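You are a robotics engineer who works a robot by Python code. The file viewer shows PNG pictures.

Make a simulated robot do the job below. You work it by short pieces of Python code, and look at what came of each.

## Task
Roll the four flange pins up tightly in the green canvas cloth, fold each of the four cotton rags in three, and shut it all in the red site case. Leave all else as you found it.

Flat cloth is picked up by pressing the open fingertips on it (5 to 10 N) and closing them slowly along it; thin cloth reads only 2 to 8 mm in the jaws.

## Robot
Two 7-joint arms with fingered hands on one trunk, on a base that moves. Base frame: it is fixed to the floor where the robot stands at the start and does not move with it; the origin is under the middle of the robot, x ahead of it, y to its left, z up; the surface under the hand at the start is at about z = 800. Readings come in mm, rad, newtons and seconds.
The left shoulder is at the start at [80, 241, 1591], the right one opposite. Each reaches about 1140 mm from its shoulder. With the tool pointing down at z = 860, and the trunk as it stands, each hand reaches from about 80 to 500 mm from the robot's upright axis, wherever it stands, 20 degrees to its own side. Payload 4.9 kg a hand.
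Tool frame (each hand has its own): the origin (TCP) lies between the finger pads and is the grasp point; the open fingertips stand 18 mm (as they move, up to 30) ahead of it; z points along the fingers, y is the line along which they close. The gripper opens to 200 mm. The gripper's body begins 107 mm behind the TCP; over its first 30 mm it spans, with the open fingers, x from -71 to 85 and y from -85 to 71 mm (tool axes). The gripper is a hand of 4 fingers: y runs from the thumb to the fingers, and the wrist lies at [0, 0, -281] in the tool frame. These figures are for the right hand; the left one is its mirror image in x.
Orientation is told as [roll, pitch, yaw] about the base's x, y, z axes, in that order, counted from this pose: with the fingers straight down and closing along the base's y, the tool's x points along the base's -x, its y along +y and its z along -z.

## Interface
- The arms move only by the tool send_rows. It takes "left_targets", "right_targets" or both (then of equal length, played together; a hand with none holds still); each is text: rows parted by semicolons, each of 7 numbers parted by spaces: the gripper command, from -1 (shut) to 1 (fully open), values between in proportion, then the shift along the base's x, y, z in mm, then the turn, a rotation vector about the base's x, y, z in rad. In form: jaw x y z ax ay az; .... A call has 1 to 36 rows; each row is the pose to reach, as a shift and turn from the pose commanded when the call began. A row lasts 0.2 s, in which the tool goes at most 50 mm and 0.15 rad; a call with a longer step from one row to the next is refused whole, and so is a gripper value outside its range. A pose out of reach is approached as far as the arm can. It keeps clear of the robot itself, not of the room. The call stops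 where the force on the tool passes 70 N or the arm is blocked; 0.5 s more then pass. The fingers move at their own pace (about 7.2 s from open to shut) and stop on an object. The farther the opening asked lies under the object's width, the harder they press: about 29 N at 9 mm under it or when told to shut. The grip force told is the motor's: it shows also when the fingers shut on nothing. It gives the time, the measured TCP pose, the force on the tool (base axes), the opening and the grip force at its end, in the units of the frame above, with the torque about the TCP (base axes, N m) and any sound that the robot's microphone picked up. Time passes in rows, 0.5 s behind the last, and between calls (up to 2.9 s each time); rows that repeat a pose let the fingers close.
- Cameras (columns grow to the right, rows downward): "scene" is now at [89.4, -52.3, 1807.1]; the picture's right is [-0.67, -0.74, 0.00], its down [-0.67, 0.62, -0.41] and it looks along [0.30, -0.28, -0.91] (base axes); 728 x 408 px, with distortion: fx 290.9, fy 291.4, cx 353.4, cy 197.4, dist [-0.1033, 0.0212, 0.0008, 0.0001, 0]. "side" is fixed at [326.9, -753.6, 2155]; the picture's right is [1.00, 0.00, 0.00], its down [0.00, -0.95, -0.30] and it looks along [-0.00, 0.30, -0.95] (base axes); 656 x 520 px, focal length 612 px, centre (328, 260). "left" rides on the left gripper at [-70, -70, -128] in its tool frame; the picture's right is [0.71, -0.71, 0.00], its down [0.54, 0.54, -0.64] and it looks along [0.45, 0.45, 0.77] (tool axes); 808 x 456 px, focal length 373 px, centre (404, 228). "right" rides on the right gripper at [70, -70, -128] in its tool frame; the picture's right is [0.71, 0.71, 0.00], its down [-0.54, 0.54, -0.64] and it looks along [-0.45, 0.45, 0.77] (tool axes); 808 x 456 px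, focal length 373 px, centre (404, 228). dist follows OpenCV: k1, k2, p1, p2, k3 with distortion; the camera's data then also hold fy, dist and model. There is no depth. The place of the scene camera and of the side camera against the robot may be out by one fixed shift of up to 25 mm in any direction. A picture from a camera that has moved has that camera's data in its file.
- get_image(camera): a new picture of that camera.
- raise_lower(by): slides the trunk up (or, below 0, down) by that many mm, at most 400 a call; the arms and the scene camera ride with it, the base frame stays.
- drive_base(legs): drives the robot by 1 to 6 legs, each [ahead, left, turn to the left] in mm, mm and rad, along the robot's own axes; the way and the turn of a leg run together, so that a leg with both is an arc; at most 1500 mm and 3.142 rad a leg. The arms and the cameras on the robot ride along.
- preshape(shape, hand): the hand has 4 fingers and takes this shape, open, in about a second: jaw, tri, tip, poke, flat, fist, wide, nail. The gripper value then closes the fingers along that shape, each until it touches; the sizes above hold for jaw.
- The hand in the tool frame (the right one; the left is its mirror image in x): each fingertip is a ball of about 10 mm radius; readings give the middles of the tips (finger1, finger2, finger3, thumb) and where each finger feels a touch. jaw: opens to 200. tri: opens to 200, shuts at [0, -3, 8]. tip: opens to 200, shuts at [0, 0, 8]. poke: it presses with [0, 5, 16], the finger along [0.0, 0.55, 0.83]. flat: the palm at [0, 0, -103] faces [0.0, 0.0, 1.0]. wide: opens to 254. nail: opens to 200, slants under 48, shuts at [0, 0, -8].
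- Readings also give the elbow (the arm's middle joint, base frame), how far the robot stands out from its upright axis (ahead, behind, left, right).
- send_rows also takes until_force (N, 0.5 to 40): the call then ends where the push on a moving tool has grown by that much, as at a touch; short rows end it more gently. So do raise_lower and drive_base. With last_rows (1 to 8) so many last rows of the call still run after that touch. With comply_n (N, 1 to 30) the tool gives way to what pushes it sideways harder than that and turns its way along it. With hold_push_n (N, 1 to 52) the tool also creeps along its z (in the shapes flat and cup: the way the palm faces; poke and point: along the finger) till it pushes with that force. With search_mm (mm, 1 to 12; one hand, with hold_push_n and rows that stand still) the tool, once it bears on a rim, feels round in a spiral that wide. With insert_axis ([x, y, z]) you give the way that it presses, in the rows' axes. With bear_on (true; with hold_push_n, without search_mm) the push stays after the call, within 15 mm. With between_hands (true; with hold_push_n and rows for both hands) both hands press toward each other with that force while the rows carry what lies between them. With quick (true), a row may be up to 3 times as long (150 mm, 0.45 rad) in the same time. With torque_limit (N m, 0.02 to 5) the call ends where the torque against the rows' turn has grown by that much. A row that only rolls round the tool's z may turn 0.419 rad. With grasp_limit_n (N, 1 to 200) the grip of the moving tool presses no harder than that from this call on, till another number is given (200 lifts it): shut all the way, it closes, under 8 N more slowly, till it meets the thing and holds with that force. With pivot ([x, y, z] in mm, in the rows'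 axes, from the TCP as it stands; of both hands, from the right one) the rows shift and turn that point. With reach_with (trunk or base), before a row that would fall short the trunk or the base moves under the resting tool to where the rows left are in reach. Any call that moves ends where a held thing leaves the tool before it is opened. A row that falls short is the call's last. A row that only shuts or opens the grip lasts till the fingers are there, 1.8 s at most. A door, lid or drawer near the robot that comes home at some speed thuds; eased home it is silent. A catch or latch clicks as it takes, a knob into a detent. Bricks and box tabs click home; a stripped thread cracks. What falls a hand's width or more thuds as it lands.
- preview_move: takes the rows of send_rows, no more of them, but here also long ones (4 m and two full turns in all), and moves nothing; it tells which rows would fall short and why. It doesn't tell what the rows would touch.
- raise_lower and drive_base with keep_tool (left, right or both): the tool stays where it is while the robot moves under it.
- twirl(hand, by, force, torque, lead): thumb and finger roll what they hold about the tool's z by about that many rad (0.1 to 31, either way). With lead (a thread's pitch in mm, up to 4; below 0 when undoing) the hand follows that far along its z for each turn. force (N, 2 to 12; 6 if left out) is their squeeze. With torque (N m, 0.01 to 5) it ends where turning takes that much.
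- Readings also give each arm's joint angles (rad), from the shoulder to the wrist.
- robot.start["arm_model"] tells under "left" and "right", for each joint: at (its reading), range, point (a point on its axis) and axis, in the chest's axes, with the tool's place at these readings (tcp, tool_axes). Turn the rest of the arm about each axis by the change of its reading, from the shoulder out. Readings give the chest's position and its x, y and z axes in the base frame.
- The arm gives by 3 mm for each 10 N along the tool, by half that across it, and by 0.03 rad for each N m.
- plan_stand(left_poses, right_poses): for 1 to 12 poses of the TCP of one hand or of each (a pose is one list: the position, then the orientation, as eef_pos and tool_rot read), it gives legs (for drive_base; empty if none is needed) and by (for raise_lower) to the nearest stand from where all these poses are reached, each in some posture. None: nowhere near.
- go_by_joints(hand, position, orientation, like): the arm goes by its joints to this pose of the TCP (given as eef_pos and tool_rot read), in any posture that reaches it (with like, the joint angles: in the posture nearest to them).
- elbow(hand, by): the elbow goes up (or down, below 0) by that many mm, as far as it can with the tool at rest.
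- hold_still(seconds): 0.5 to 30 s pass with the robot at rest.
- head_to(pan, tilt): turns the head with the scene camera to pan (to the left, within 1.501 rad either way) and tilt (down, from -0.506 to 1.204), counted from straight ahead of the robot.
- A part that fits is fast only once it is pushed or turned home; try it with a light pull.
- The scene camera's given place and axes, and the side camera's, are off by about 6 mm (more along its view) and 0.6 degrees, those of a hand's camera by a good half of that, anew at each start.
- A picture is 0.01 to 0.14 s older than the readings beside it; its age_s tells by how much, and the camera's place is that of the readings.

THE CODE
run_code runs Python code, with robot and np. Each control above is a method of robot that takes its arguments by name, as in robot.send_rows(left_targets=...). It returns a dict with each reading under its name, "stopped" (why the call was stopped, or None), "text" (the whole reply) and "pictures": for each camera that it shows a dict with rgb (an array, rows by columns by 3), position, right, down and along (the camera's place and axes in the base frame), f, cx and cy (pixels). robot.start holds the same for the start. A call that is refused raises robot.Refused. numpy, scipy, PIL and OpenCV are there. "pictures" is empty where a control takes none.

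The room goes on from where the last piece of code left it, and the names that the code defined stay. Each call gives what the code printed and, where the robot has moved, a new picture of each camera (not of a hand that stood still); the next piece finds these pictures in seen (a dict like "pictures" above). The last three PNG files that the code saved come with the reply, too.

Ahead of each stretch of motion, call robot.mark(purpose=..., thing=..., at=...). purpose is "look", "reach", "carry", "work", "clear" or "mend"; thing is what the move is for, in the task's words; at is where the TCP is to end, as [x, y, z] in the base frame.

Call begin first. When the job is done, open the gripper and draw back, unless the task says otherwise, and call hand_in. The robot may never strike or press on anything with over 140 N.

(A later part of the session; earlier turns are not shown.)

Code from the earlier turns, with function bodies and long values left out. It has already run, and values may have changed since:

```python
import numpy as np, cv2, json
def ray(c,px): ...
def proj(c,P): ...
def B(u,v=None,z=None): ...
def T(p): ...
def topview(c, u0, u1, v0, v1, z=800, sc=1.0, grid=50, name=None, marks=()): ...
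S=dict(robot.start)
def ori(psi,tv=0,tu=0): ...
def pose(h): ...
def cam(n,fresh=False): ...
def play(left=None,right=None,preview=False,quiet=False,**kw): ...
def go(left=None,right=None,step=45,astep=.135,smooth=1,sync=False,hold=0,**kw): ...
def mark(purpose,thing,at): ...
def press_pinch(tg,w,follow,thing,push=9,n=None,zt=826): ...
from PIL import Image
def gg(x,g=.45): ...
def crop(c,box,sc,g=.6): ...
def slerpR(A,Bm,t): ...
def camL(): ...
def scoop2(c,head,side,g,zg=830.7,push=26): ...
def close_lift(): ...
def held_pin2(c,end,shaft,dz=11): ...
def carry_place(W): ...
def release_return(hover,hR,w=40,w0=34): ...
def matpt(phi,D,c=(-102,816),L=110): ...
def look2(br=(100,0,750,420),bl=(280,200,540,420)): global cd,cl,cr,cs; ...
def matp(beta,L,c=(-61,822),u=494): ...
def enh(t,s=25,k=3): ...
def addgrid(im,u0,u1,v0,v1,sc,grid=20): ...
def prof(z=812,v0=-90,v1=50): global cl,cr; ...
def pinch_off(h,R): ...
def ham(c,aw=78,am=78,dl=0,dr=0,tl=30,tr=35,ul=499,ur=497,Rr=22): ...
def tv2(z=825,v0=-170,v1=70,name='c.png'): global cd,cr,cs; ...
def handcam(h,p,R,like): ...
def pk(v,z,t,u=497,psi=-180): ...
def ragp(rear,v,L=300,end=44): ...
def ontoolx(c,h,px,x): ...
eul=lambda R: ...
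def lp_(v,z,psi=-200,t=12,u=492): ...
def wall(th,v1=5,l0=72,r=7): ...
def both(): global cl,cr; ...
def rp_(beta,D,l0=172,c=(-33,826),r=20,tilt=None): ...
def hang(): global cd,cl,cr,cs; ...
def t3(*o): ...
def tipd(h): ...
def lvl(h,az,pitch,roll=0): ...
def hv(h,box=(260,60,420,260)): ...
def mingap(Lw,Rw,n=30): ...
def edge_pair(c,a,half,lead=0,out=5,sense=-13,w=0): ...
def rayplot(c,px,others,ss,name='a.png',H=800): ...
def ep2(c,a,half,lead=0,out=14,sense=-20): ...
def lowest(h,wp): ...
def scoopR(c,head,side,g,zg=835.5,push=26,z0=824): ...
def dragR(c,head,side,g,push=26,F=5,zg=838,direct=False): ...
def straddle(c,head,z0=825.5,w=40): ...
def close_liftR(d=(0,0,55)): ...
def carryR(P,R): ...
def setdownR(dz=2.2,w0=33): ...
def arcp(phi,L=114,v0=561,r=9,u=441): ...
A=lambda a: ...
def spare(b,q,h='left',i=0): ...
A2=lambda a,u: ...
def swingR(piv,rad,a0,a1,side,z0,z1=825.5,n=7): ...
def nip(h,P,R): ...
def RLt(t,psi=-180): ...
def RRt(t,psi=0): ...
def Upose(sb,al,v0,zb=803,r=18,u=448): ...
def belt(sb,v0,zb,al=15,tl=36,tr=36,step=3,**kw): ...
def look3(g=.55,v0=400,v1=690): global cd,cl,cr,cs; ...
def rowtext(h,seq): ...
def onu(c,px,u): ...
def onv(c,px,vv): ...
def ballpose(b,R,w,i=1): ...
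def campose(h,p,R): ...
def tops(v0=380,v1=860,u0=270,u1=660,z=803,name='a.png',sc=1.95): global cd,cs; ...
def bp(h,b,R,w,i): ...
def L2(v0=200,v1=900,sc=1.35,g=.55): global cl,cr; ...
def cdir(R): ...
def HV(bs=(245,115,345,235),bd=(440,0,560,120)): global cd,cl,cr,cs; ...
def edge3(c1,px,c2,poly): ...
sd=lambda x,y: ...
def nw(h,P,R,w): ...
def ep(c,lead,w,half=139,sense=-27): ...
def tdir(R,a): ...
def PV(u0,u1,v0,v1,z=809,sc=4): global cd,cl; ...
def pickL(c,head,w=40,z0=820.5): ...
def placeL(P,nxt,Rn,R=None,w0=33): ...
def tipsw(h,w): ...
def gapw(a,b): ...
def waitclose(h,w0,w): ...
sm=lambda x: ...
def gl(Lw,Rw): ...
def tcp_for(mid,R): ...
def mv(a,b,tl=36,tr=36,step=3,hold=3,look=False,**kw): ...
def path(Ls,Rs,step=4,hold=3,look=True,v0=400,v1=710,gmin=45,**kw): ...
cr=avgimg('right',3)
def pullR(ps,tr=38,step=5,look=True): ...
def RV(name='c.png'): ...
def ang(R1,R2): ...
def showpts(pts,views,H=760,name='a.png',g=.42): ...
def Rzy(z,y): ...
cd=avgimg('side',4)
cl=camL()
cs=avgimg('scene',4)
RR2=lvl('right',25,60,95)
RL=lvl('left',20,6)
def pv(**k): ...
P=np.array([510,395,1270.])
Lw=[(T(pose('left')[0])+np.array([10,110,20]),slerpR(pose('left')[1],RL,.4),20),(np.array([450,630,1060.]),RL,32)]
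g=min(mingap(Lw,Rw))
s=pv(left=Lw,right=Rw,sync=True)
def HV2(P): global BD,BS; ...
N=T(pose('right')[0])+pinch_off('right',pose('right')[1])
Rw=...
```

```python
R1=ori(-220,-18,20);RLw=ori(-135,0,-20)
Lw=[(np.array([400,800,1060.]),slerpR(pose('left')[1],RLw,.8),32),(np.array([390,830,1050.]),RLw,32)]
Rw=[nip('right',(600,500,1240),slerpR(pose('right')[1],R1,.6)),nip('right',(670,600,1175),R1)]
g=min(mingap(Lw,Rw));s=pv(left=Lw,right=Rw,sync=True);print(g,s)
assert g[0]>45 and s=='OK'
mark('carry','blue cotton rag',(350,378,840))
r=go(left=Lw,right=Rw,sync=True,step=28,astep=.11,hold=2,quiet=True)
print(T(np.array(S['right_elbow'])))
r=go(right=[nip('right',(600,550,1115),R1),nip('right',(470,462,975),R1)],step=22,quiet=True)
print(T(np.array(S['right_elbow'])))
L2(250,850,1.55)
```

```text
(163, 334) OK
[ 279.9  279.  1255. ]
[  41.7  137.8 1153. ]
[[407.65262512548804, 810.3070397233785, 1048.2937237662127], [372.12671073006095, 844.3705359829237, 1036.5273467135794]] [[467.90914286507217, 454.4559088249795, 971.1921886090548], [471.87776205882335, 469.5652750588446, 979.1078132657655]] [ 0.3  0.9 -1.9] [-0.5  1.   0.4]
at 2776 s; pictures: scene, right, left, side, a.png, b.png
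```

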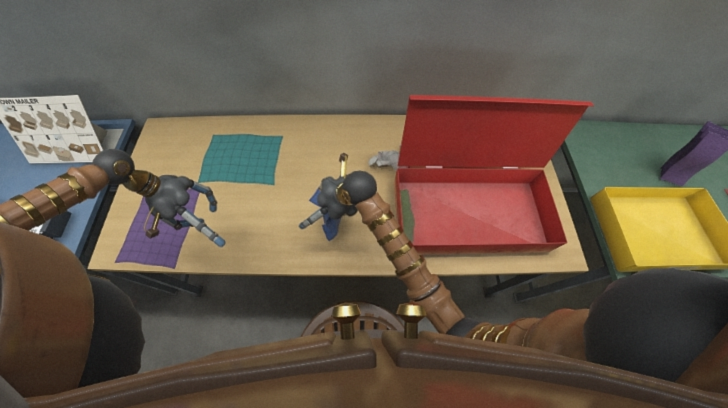

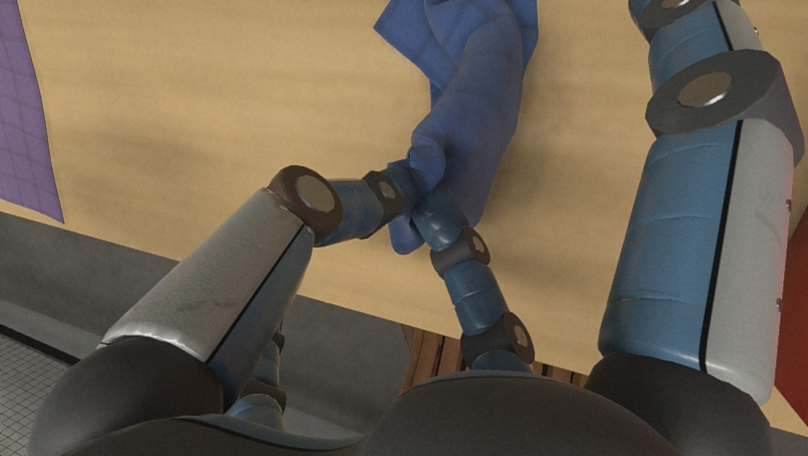

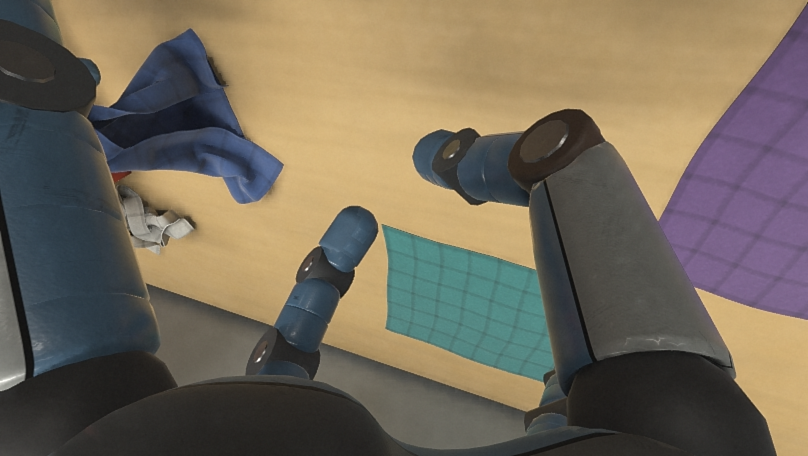

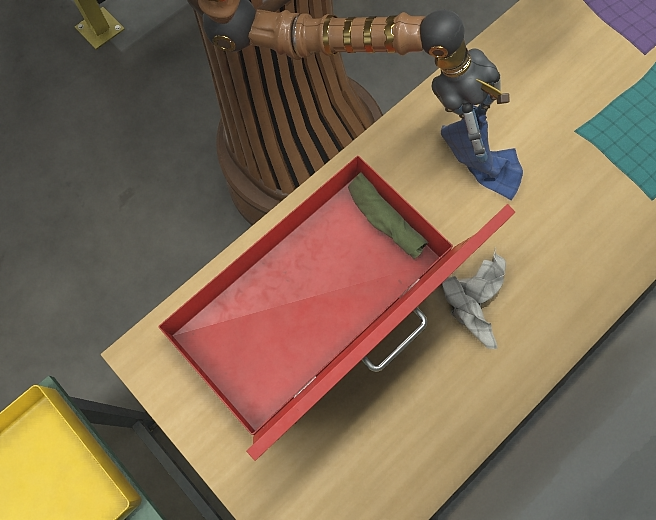

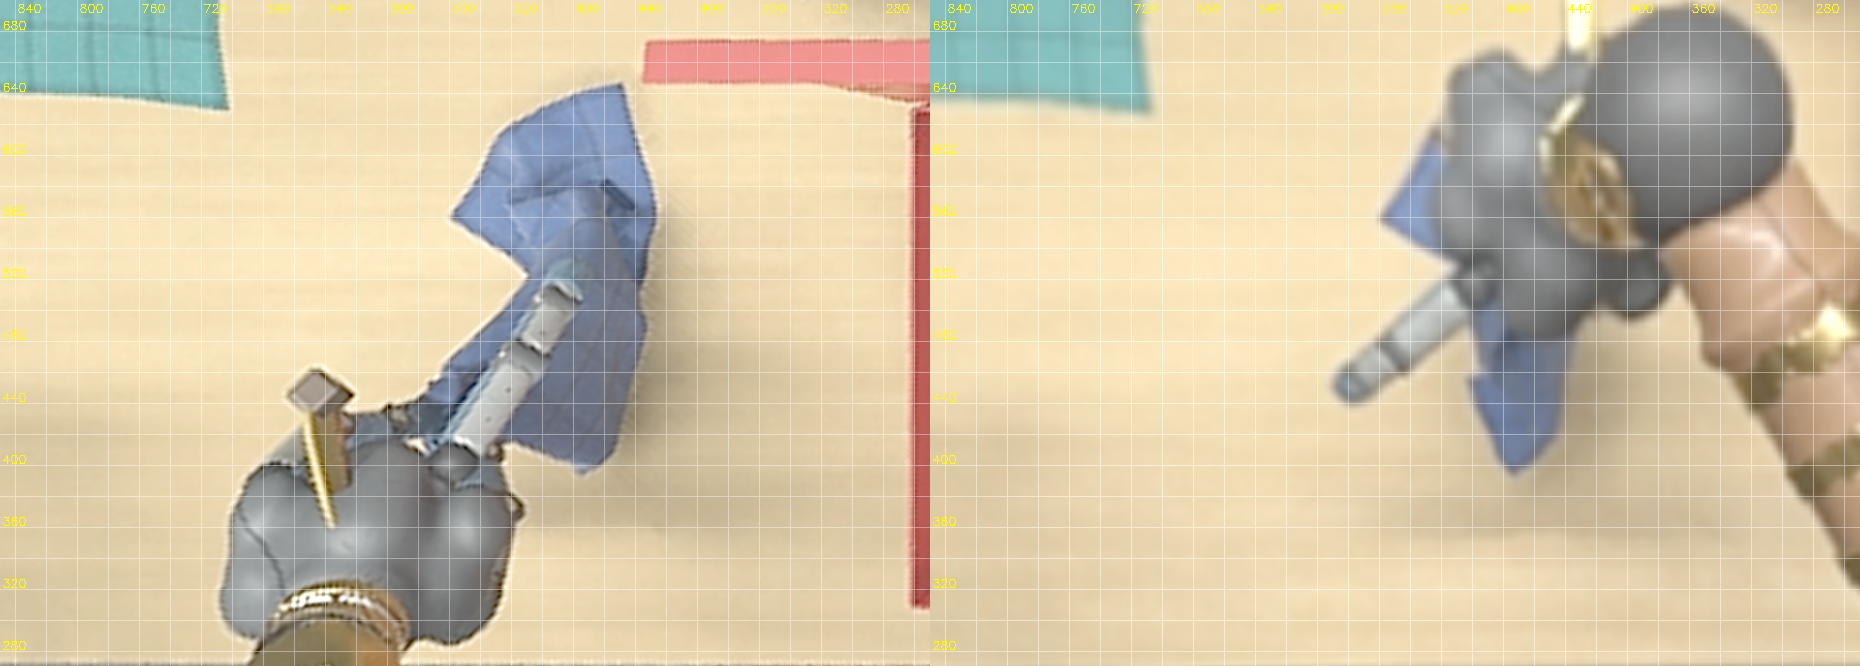

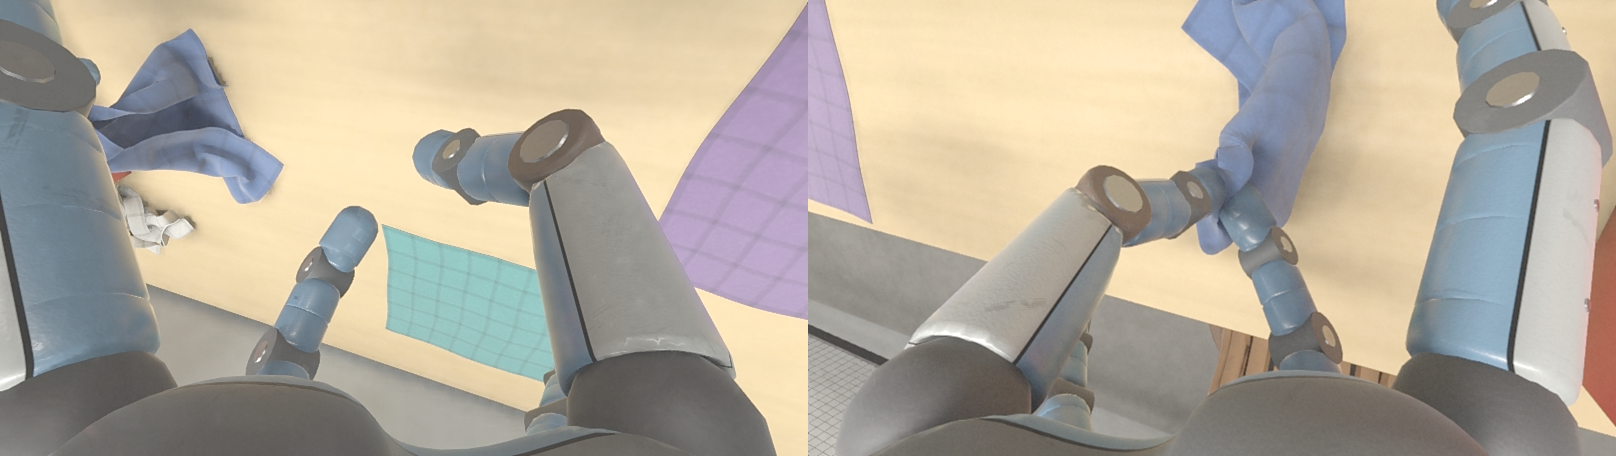

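```python
R1b=ori(-215,-15,20)
Rw=[nip('right',(400,415,890),R1b),nip('right',(345,378,842),R1b)]
print(pv(right=Rw),lowest('right',Rw[-1]))
r=go(right=Rw,step=22,quiet=True)
print(T(np.array(S['right_elbow'])))
L2(250,750,1.85)
Image.fromarray(crop(cl,(60,0,360,240),4,.5)).save('c.png')
```

```text
OK [845, 838, 843, 846]
[ -78.5   65.4 1172. ]
[[407.65706727763734, 810.1656881500435, 1048.2937237662127], [372.1311528822102, 844.2291844095887, 1036.5273467135794]] [[343.9354724953017, 369.9485137561708, 838.663620925247], [346.5473798478827, 385.61478136725145, 846.0423741478137]] [ 0.3  0.9 -1.9] [0.6 0.8 0.6]
at 2779 s; pictures: scene, right, side, a.png, b.png, c.png
```

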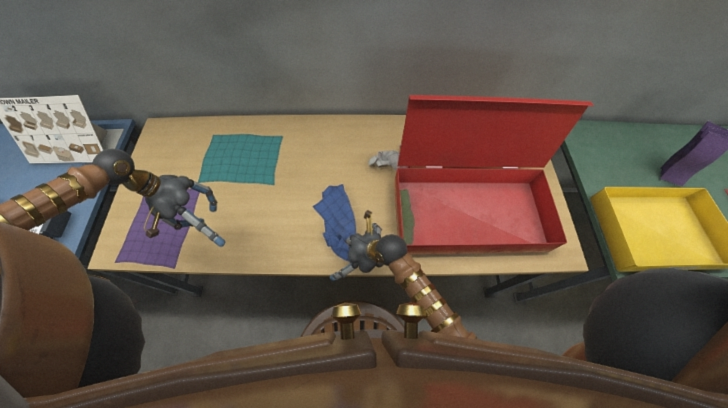

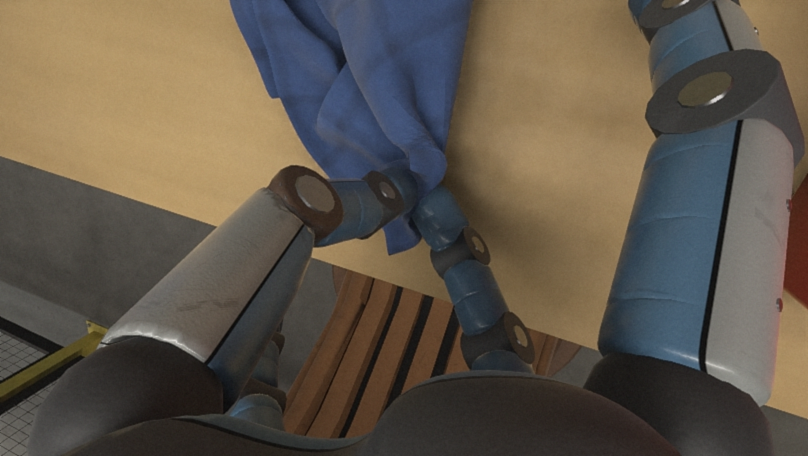

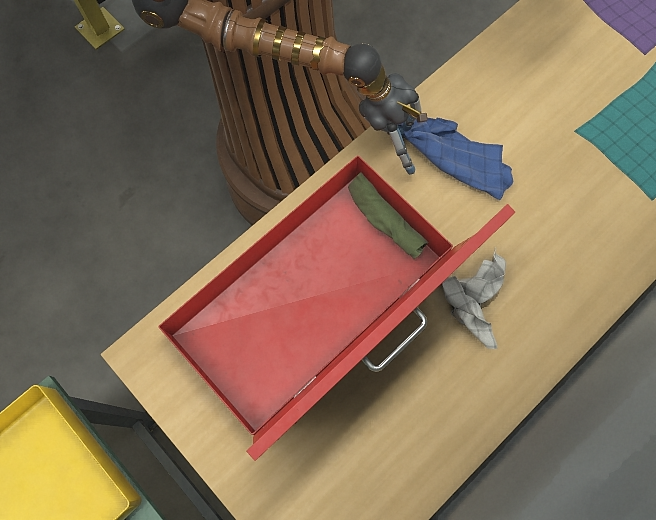

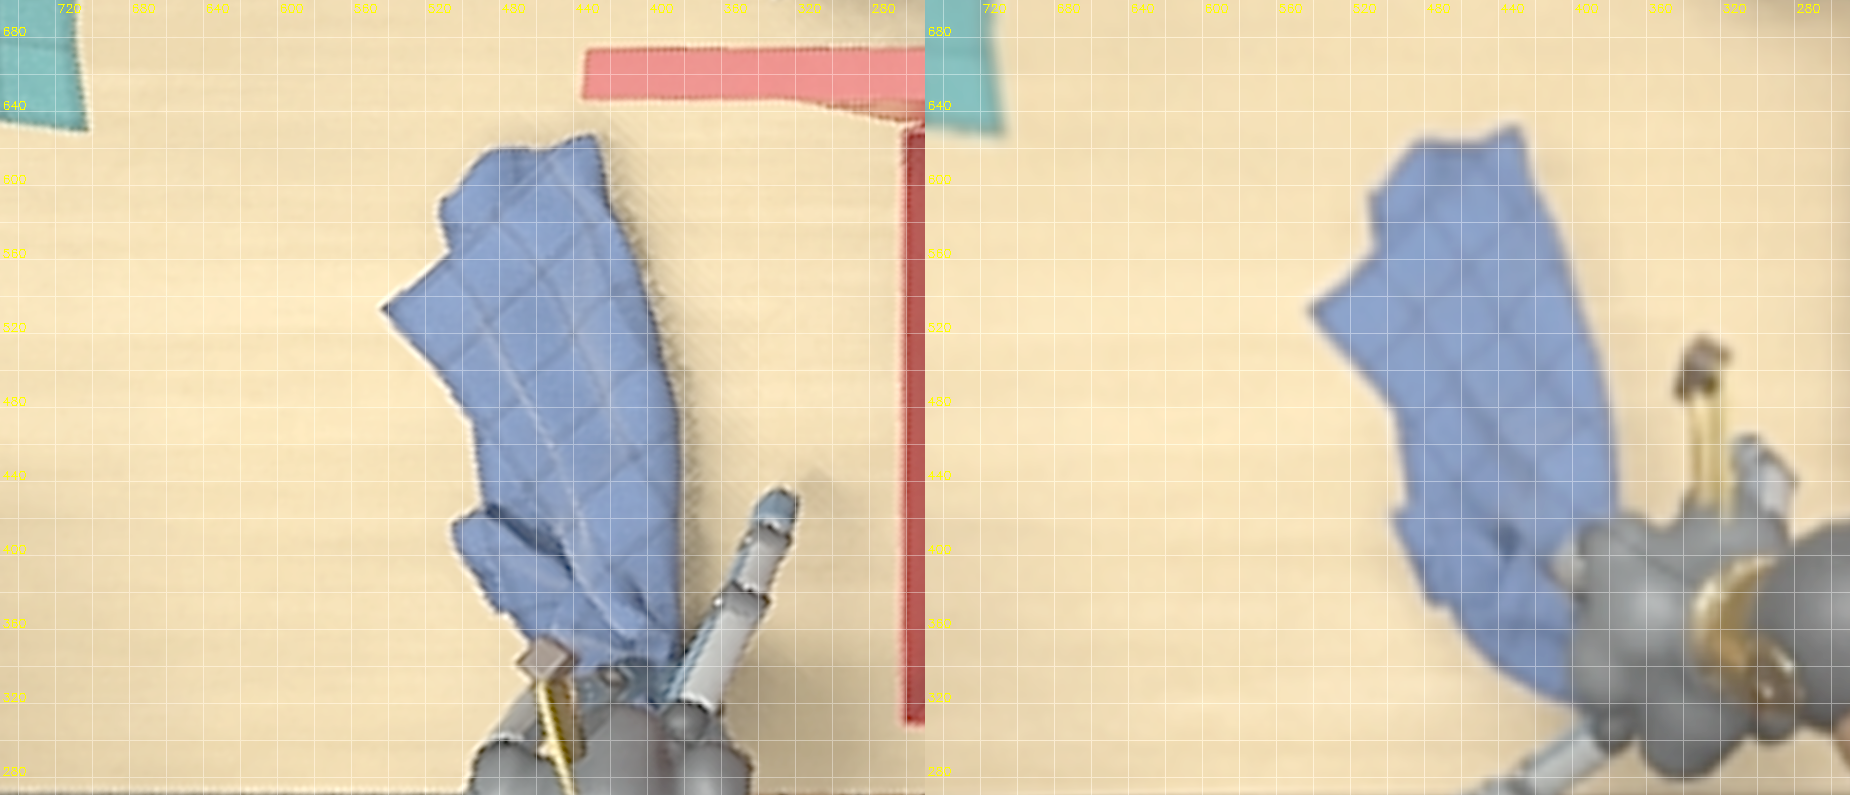

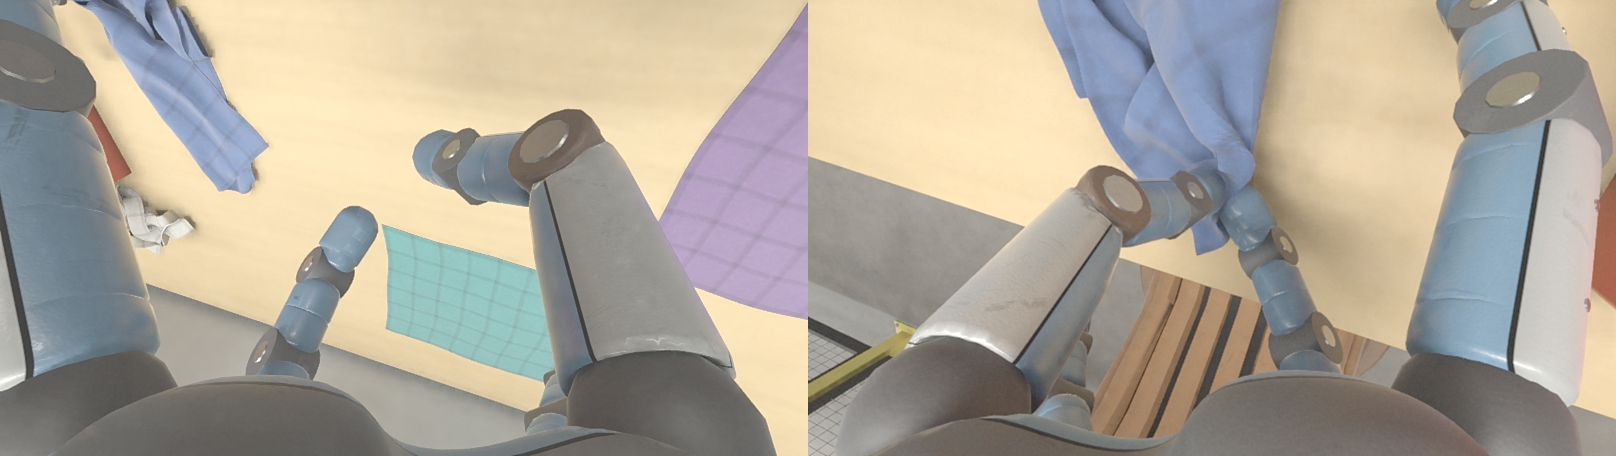

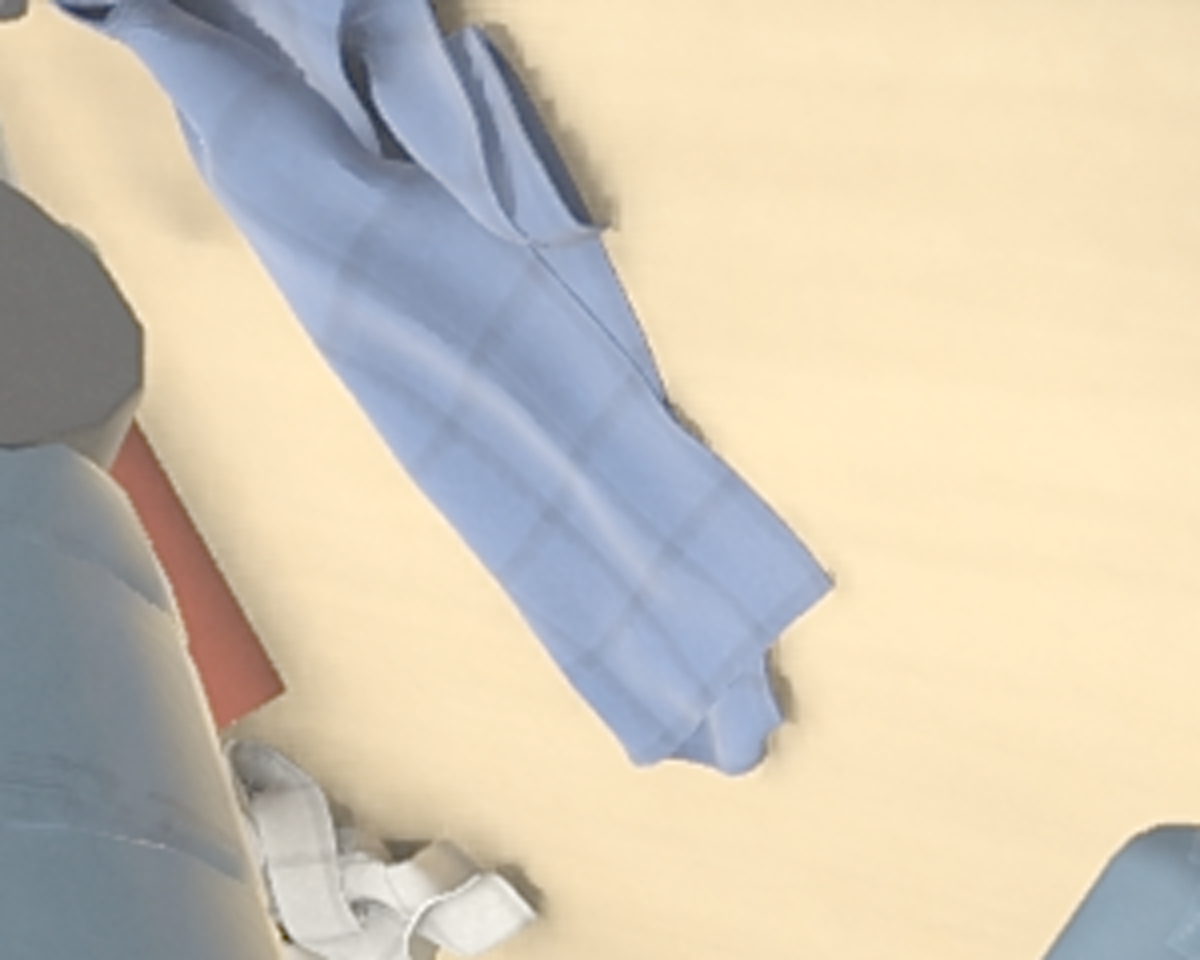

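```python
RD=ori(-96,0,-3)
Lw=[(np.array([500,600,950.]),slerpR(pose('left')[1],RD,.8),36),(np.array([531,516,870.]),RD,36)]
print(gapw(Lw[-1],(T(pose('right')[0]),pose('right')[1],0)),pv(left=Lw))
mark('reach','blue cotton rag',(531,514,820))
r=go(left=Lw,step=35,astep=.12,quiet=True,hold=1)
cl=camL()
Image.fromarray(gg(topview(cl,440,640,420,600,z=803,sc=5,grid=10),.5)).save('a.png')
Image.fromarray(crop(cl,(200,0,620,300),3.4,.45)).save('b.png')
```

```text
106 OK
at 2783 s; pictures: scene, left, side, a.png, b.png
```

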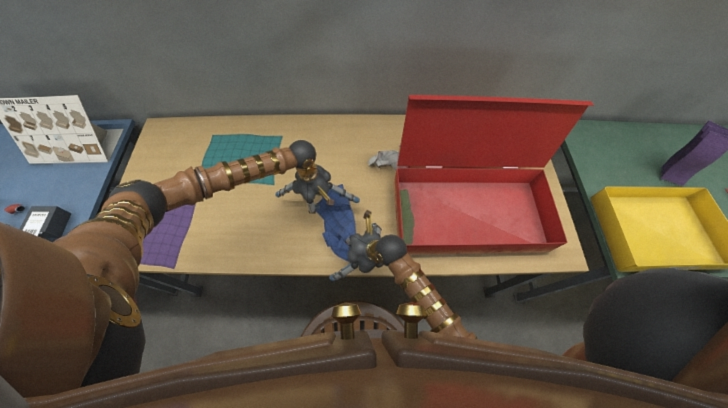

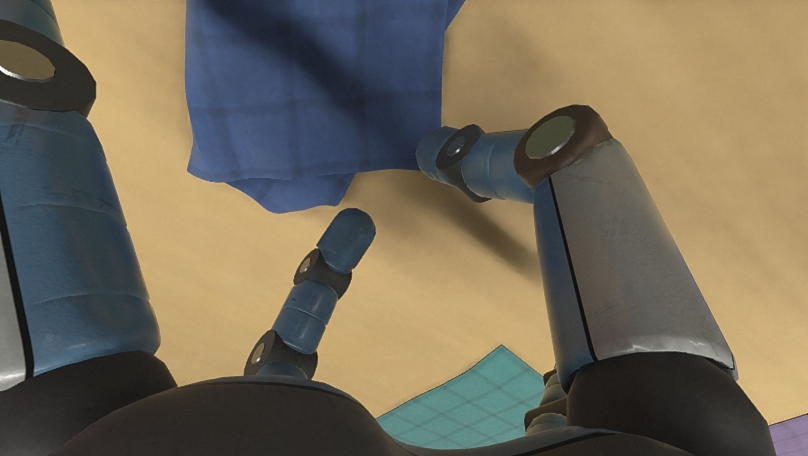

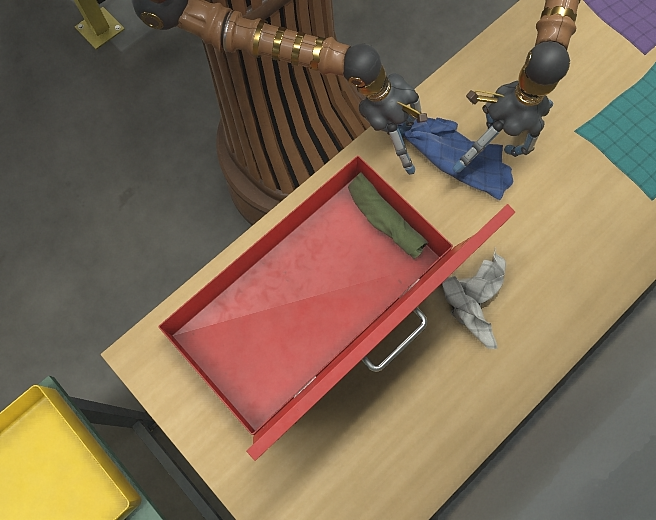

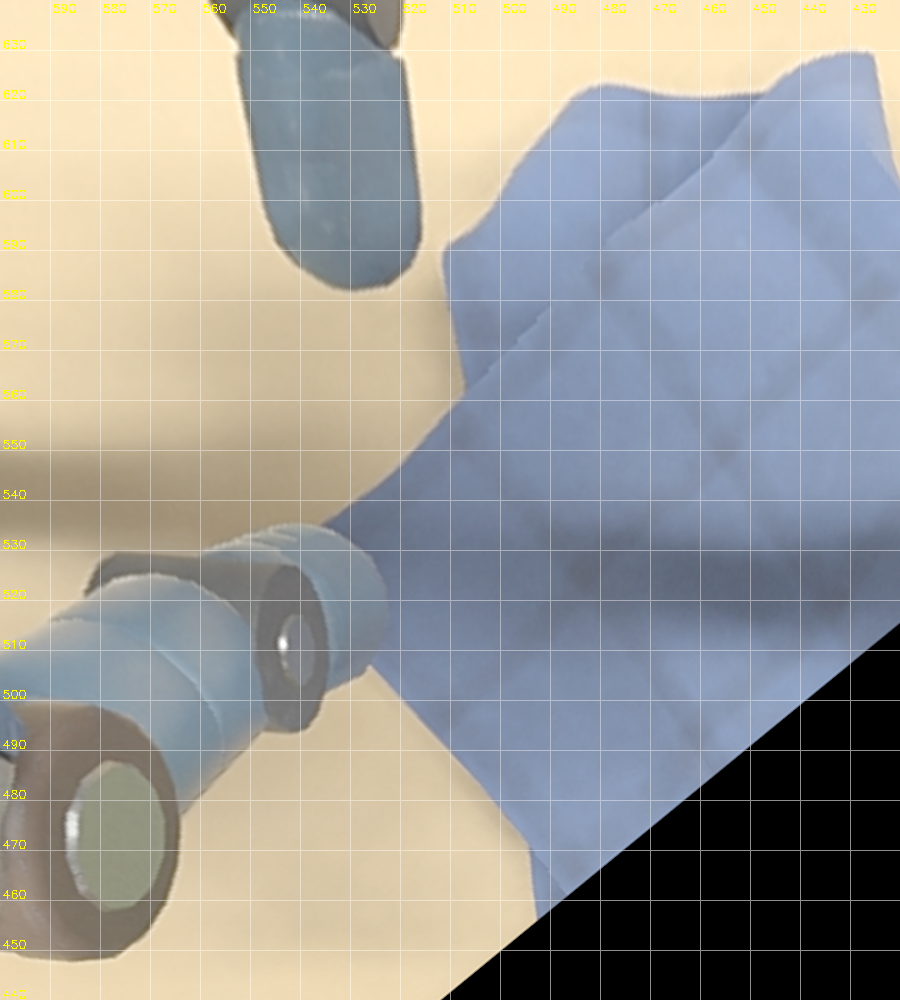

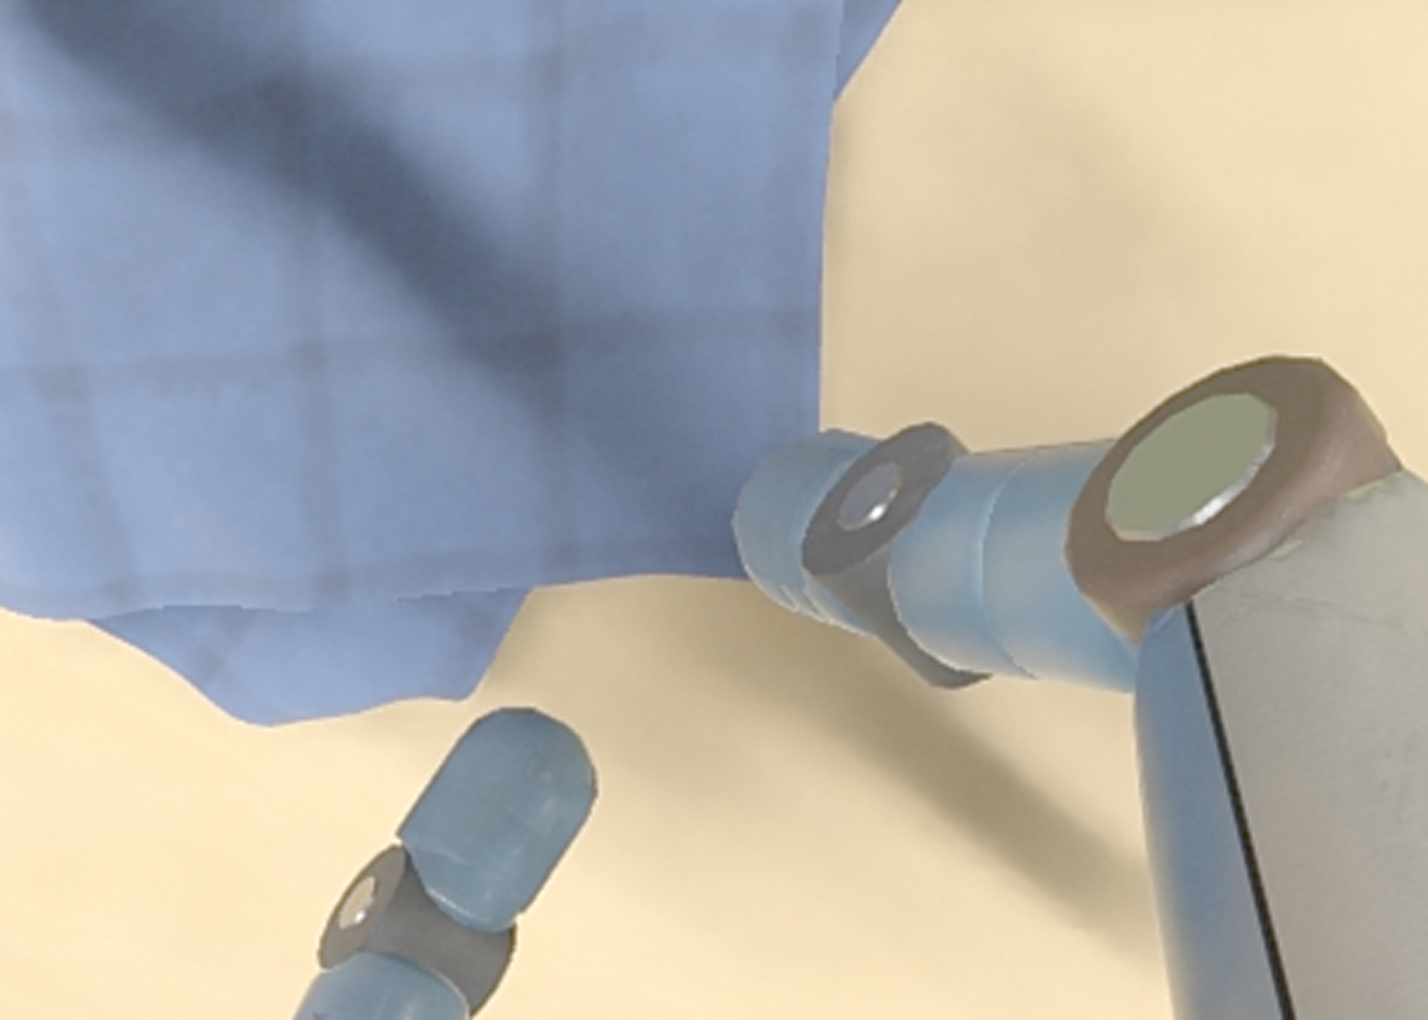

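```python
RD=ori(-93,0,-2)
r=press_pinch({'left':((523.5,509.5),RD,(0,0))},32,0,'blue cotton rag',push=11,zt=826)
print(tipd('left'))
p,R=pose('left');p=T(p)
r=play(left=[(p+[0,1,4],R,0),(p+[0,3,10],R,0),(p+[0,6,20],R,0),(p+[0,9,32],R,0),(p+[0,12,45],R,0)],grasp_limit_n=20,quiet=True)
print(tipd('left'))
L2(250,750,1.85)
```

```text
{'left': (np.float64(819.2), np.float64(10.3))}
  > left_mean force: [-0.34, 1.03, 11.19]
  > left_touch: [-, -, -, [6.2, -12.5, 20.4]]
  > right_mean force: [0.39, -0.26, 0.13]
  > left joints allow a turn about the tool's z of: [4.189, -2.618]
left T [524.  508.8 820.1] psi,tv,tu [-93.    0.2  -1.7] F [-1.1  0.4 11.1] w 0.0 g 7.1 q [0.76, 0.82, -1.96, 1.42, 0.84, -1.16, 0.9]
t 2789.5 stand [ -47.3  372.     0.3 1600.5]
left [[-127.2, -0.2, 1.6], [0.8, 9.4, 8.4], [116.5, 0.2, 5.8], [0.4, -9.9, 9.2]]
19.3
17.8
[[531.3987806077326, 520.3002379027984, 854.520922080753], [513.8747421721733, 522.1742265349543, 851.7921414894283]] [[344.01281151019316, 369.738707472243, 838.963620925247], [346.3707087353292, 384.9124768769274, 846.091526839971]] [-0.8  1.9 -0.6] [0.1 0.4 0. ]
at 2792 s; pictures: scene, left, side, a.png, b.png
```

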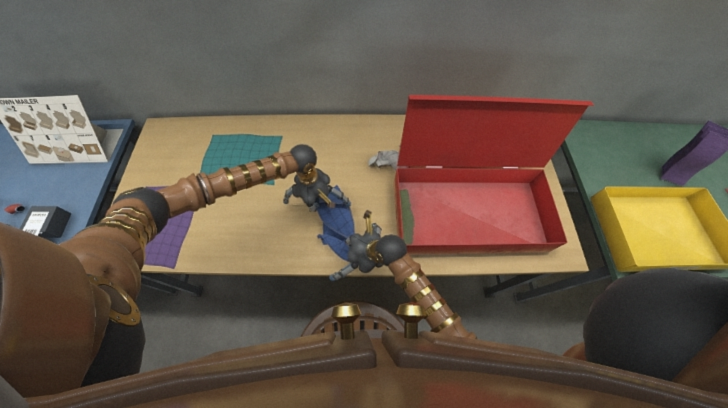

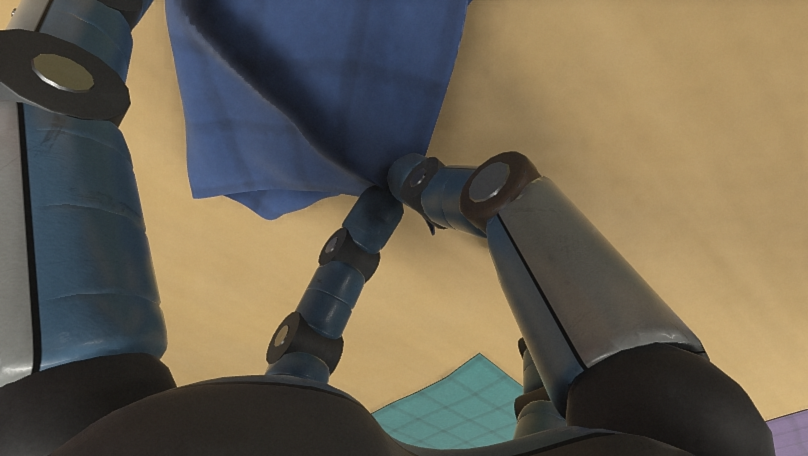

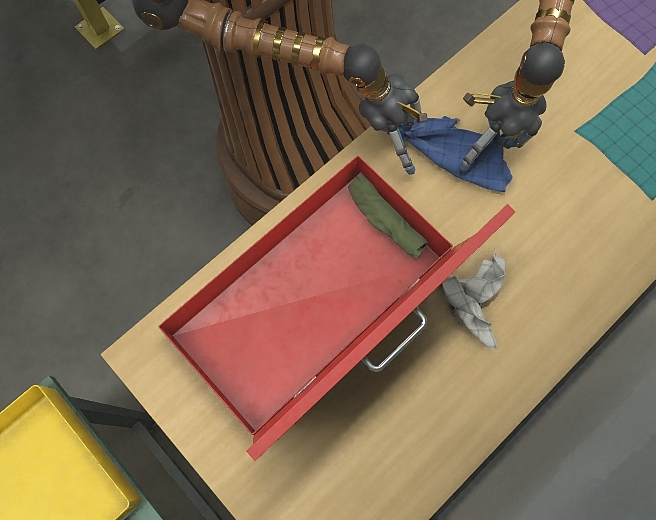

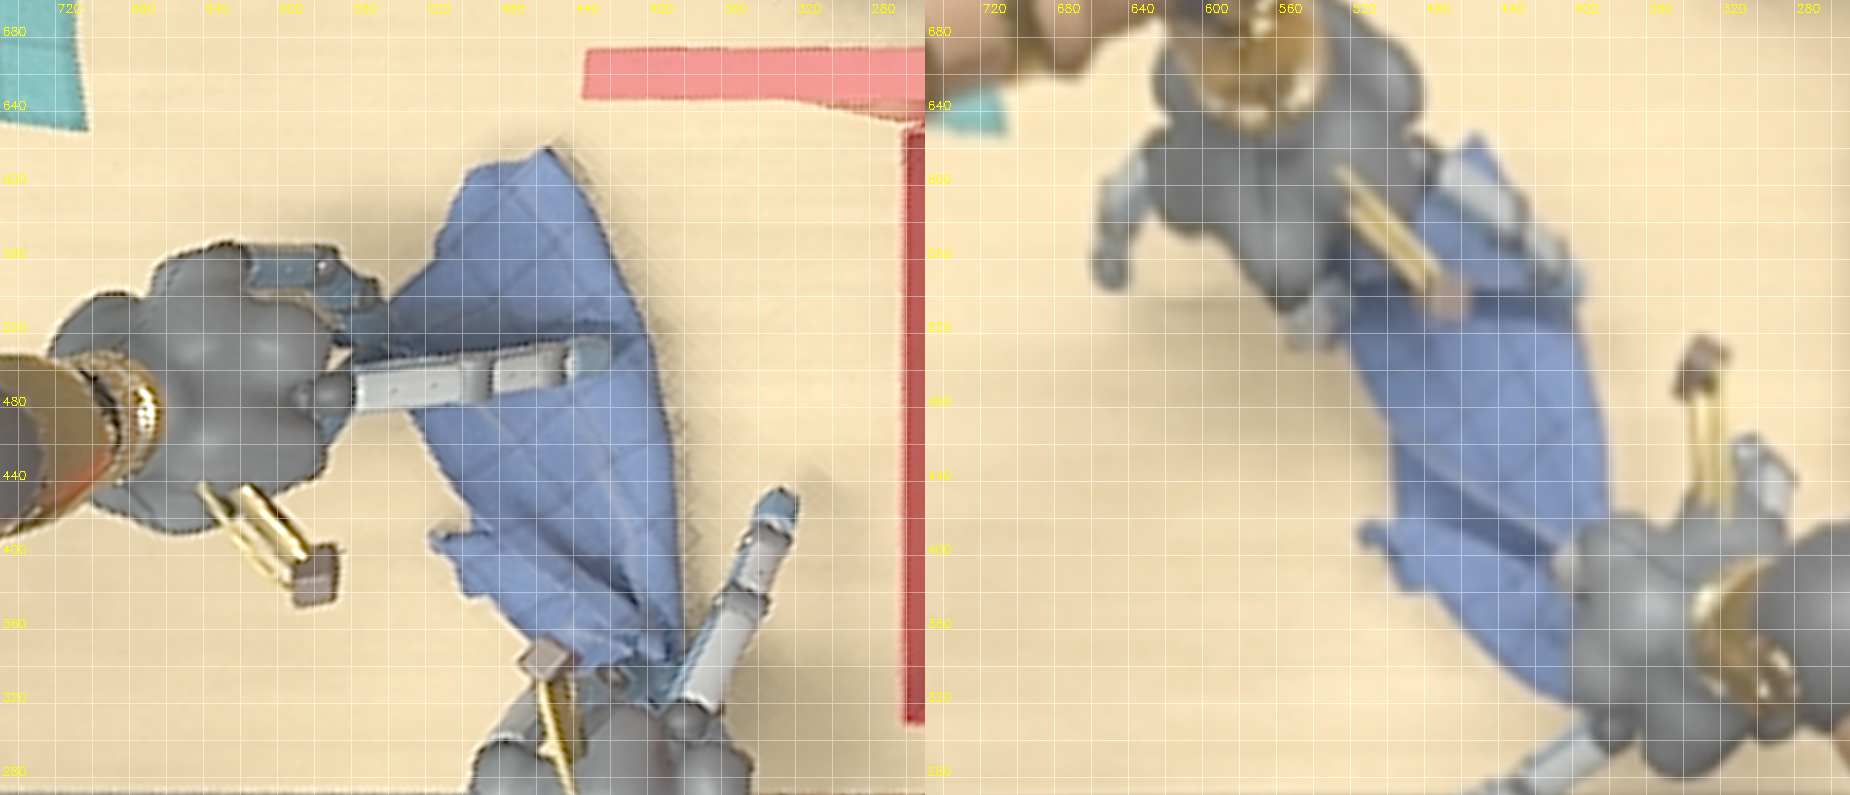

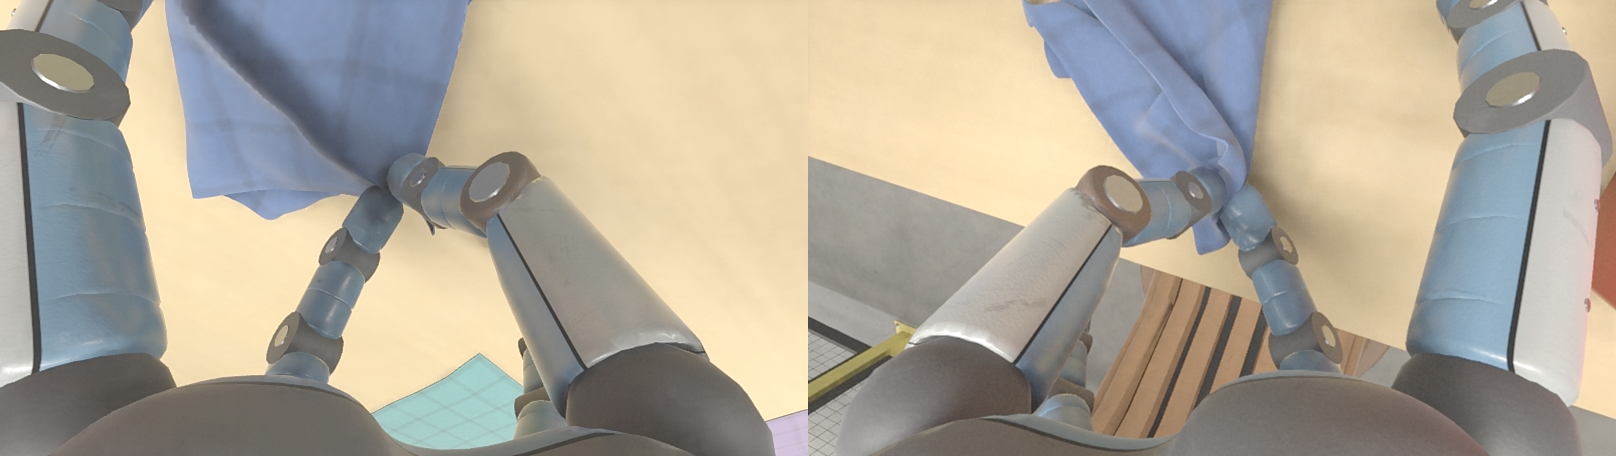

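```python
RLh=ori(-135,0,-15);RRh=ori(-200,-5,20)
Lw=[nip('left',(535,520,960),slerpR(pose('left')[1],RLh,.4)),nip('left',(600,500,1090),RLh)]
Rw=[nip('right',(350,385,945),slerpR(pose('right')[1],RRh,.4)),nip('right',(362,440,1090),RRh)]
g=min(mingap(Lw,Rw));s=pv(left=Lw,right=Rw,sync=True);print(g,s,mingap(Lw,Rw)[::4])
assert g[0]>45 and s=='OK'
mark('work','blue cotton rag',(600,500,1090))
r=go(left=Lw,right=Rw,sync=True,step=25,astep=.1,hold=4,quiet=True)
print(T(np.array(S['left_mean force'])),T(np.array(S['right_mean force'])))
HV2((480,470,960))
```

```text
(52, 245) OK [(120, 228), (109, 228), (100, 229), (91, 229), (78, 230), (67, 233), (58, 238), (53, 244)]
[-2.   0.4 -1.4] [-0.2  0.1  0. ]
(272, 135, 382, 255) (411, 40, 551, 180)
scale 7.0 6.0 tipd 18.0 16.9
at 2798 s; pictures: scene, right, left, side, a.png, b.png
```

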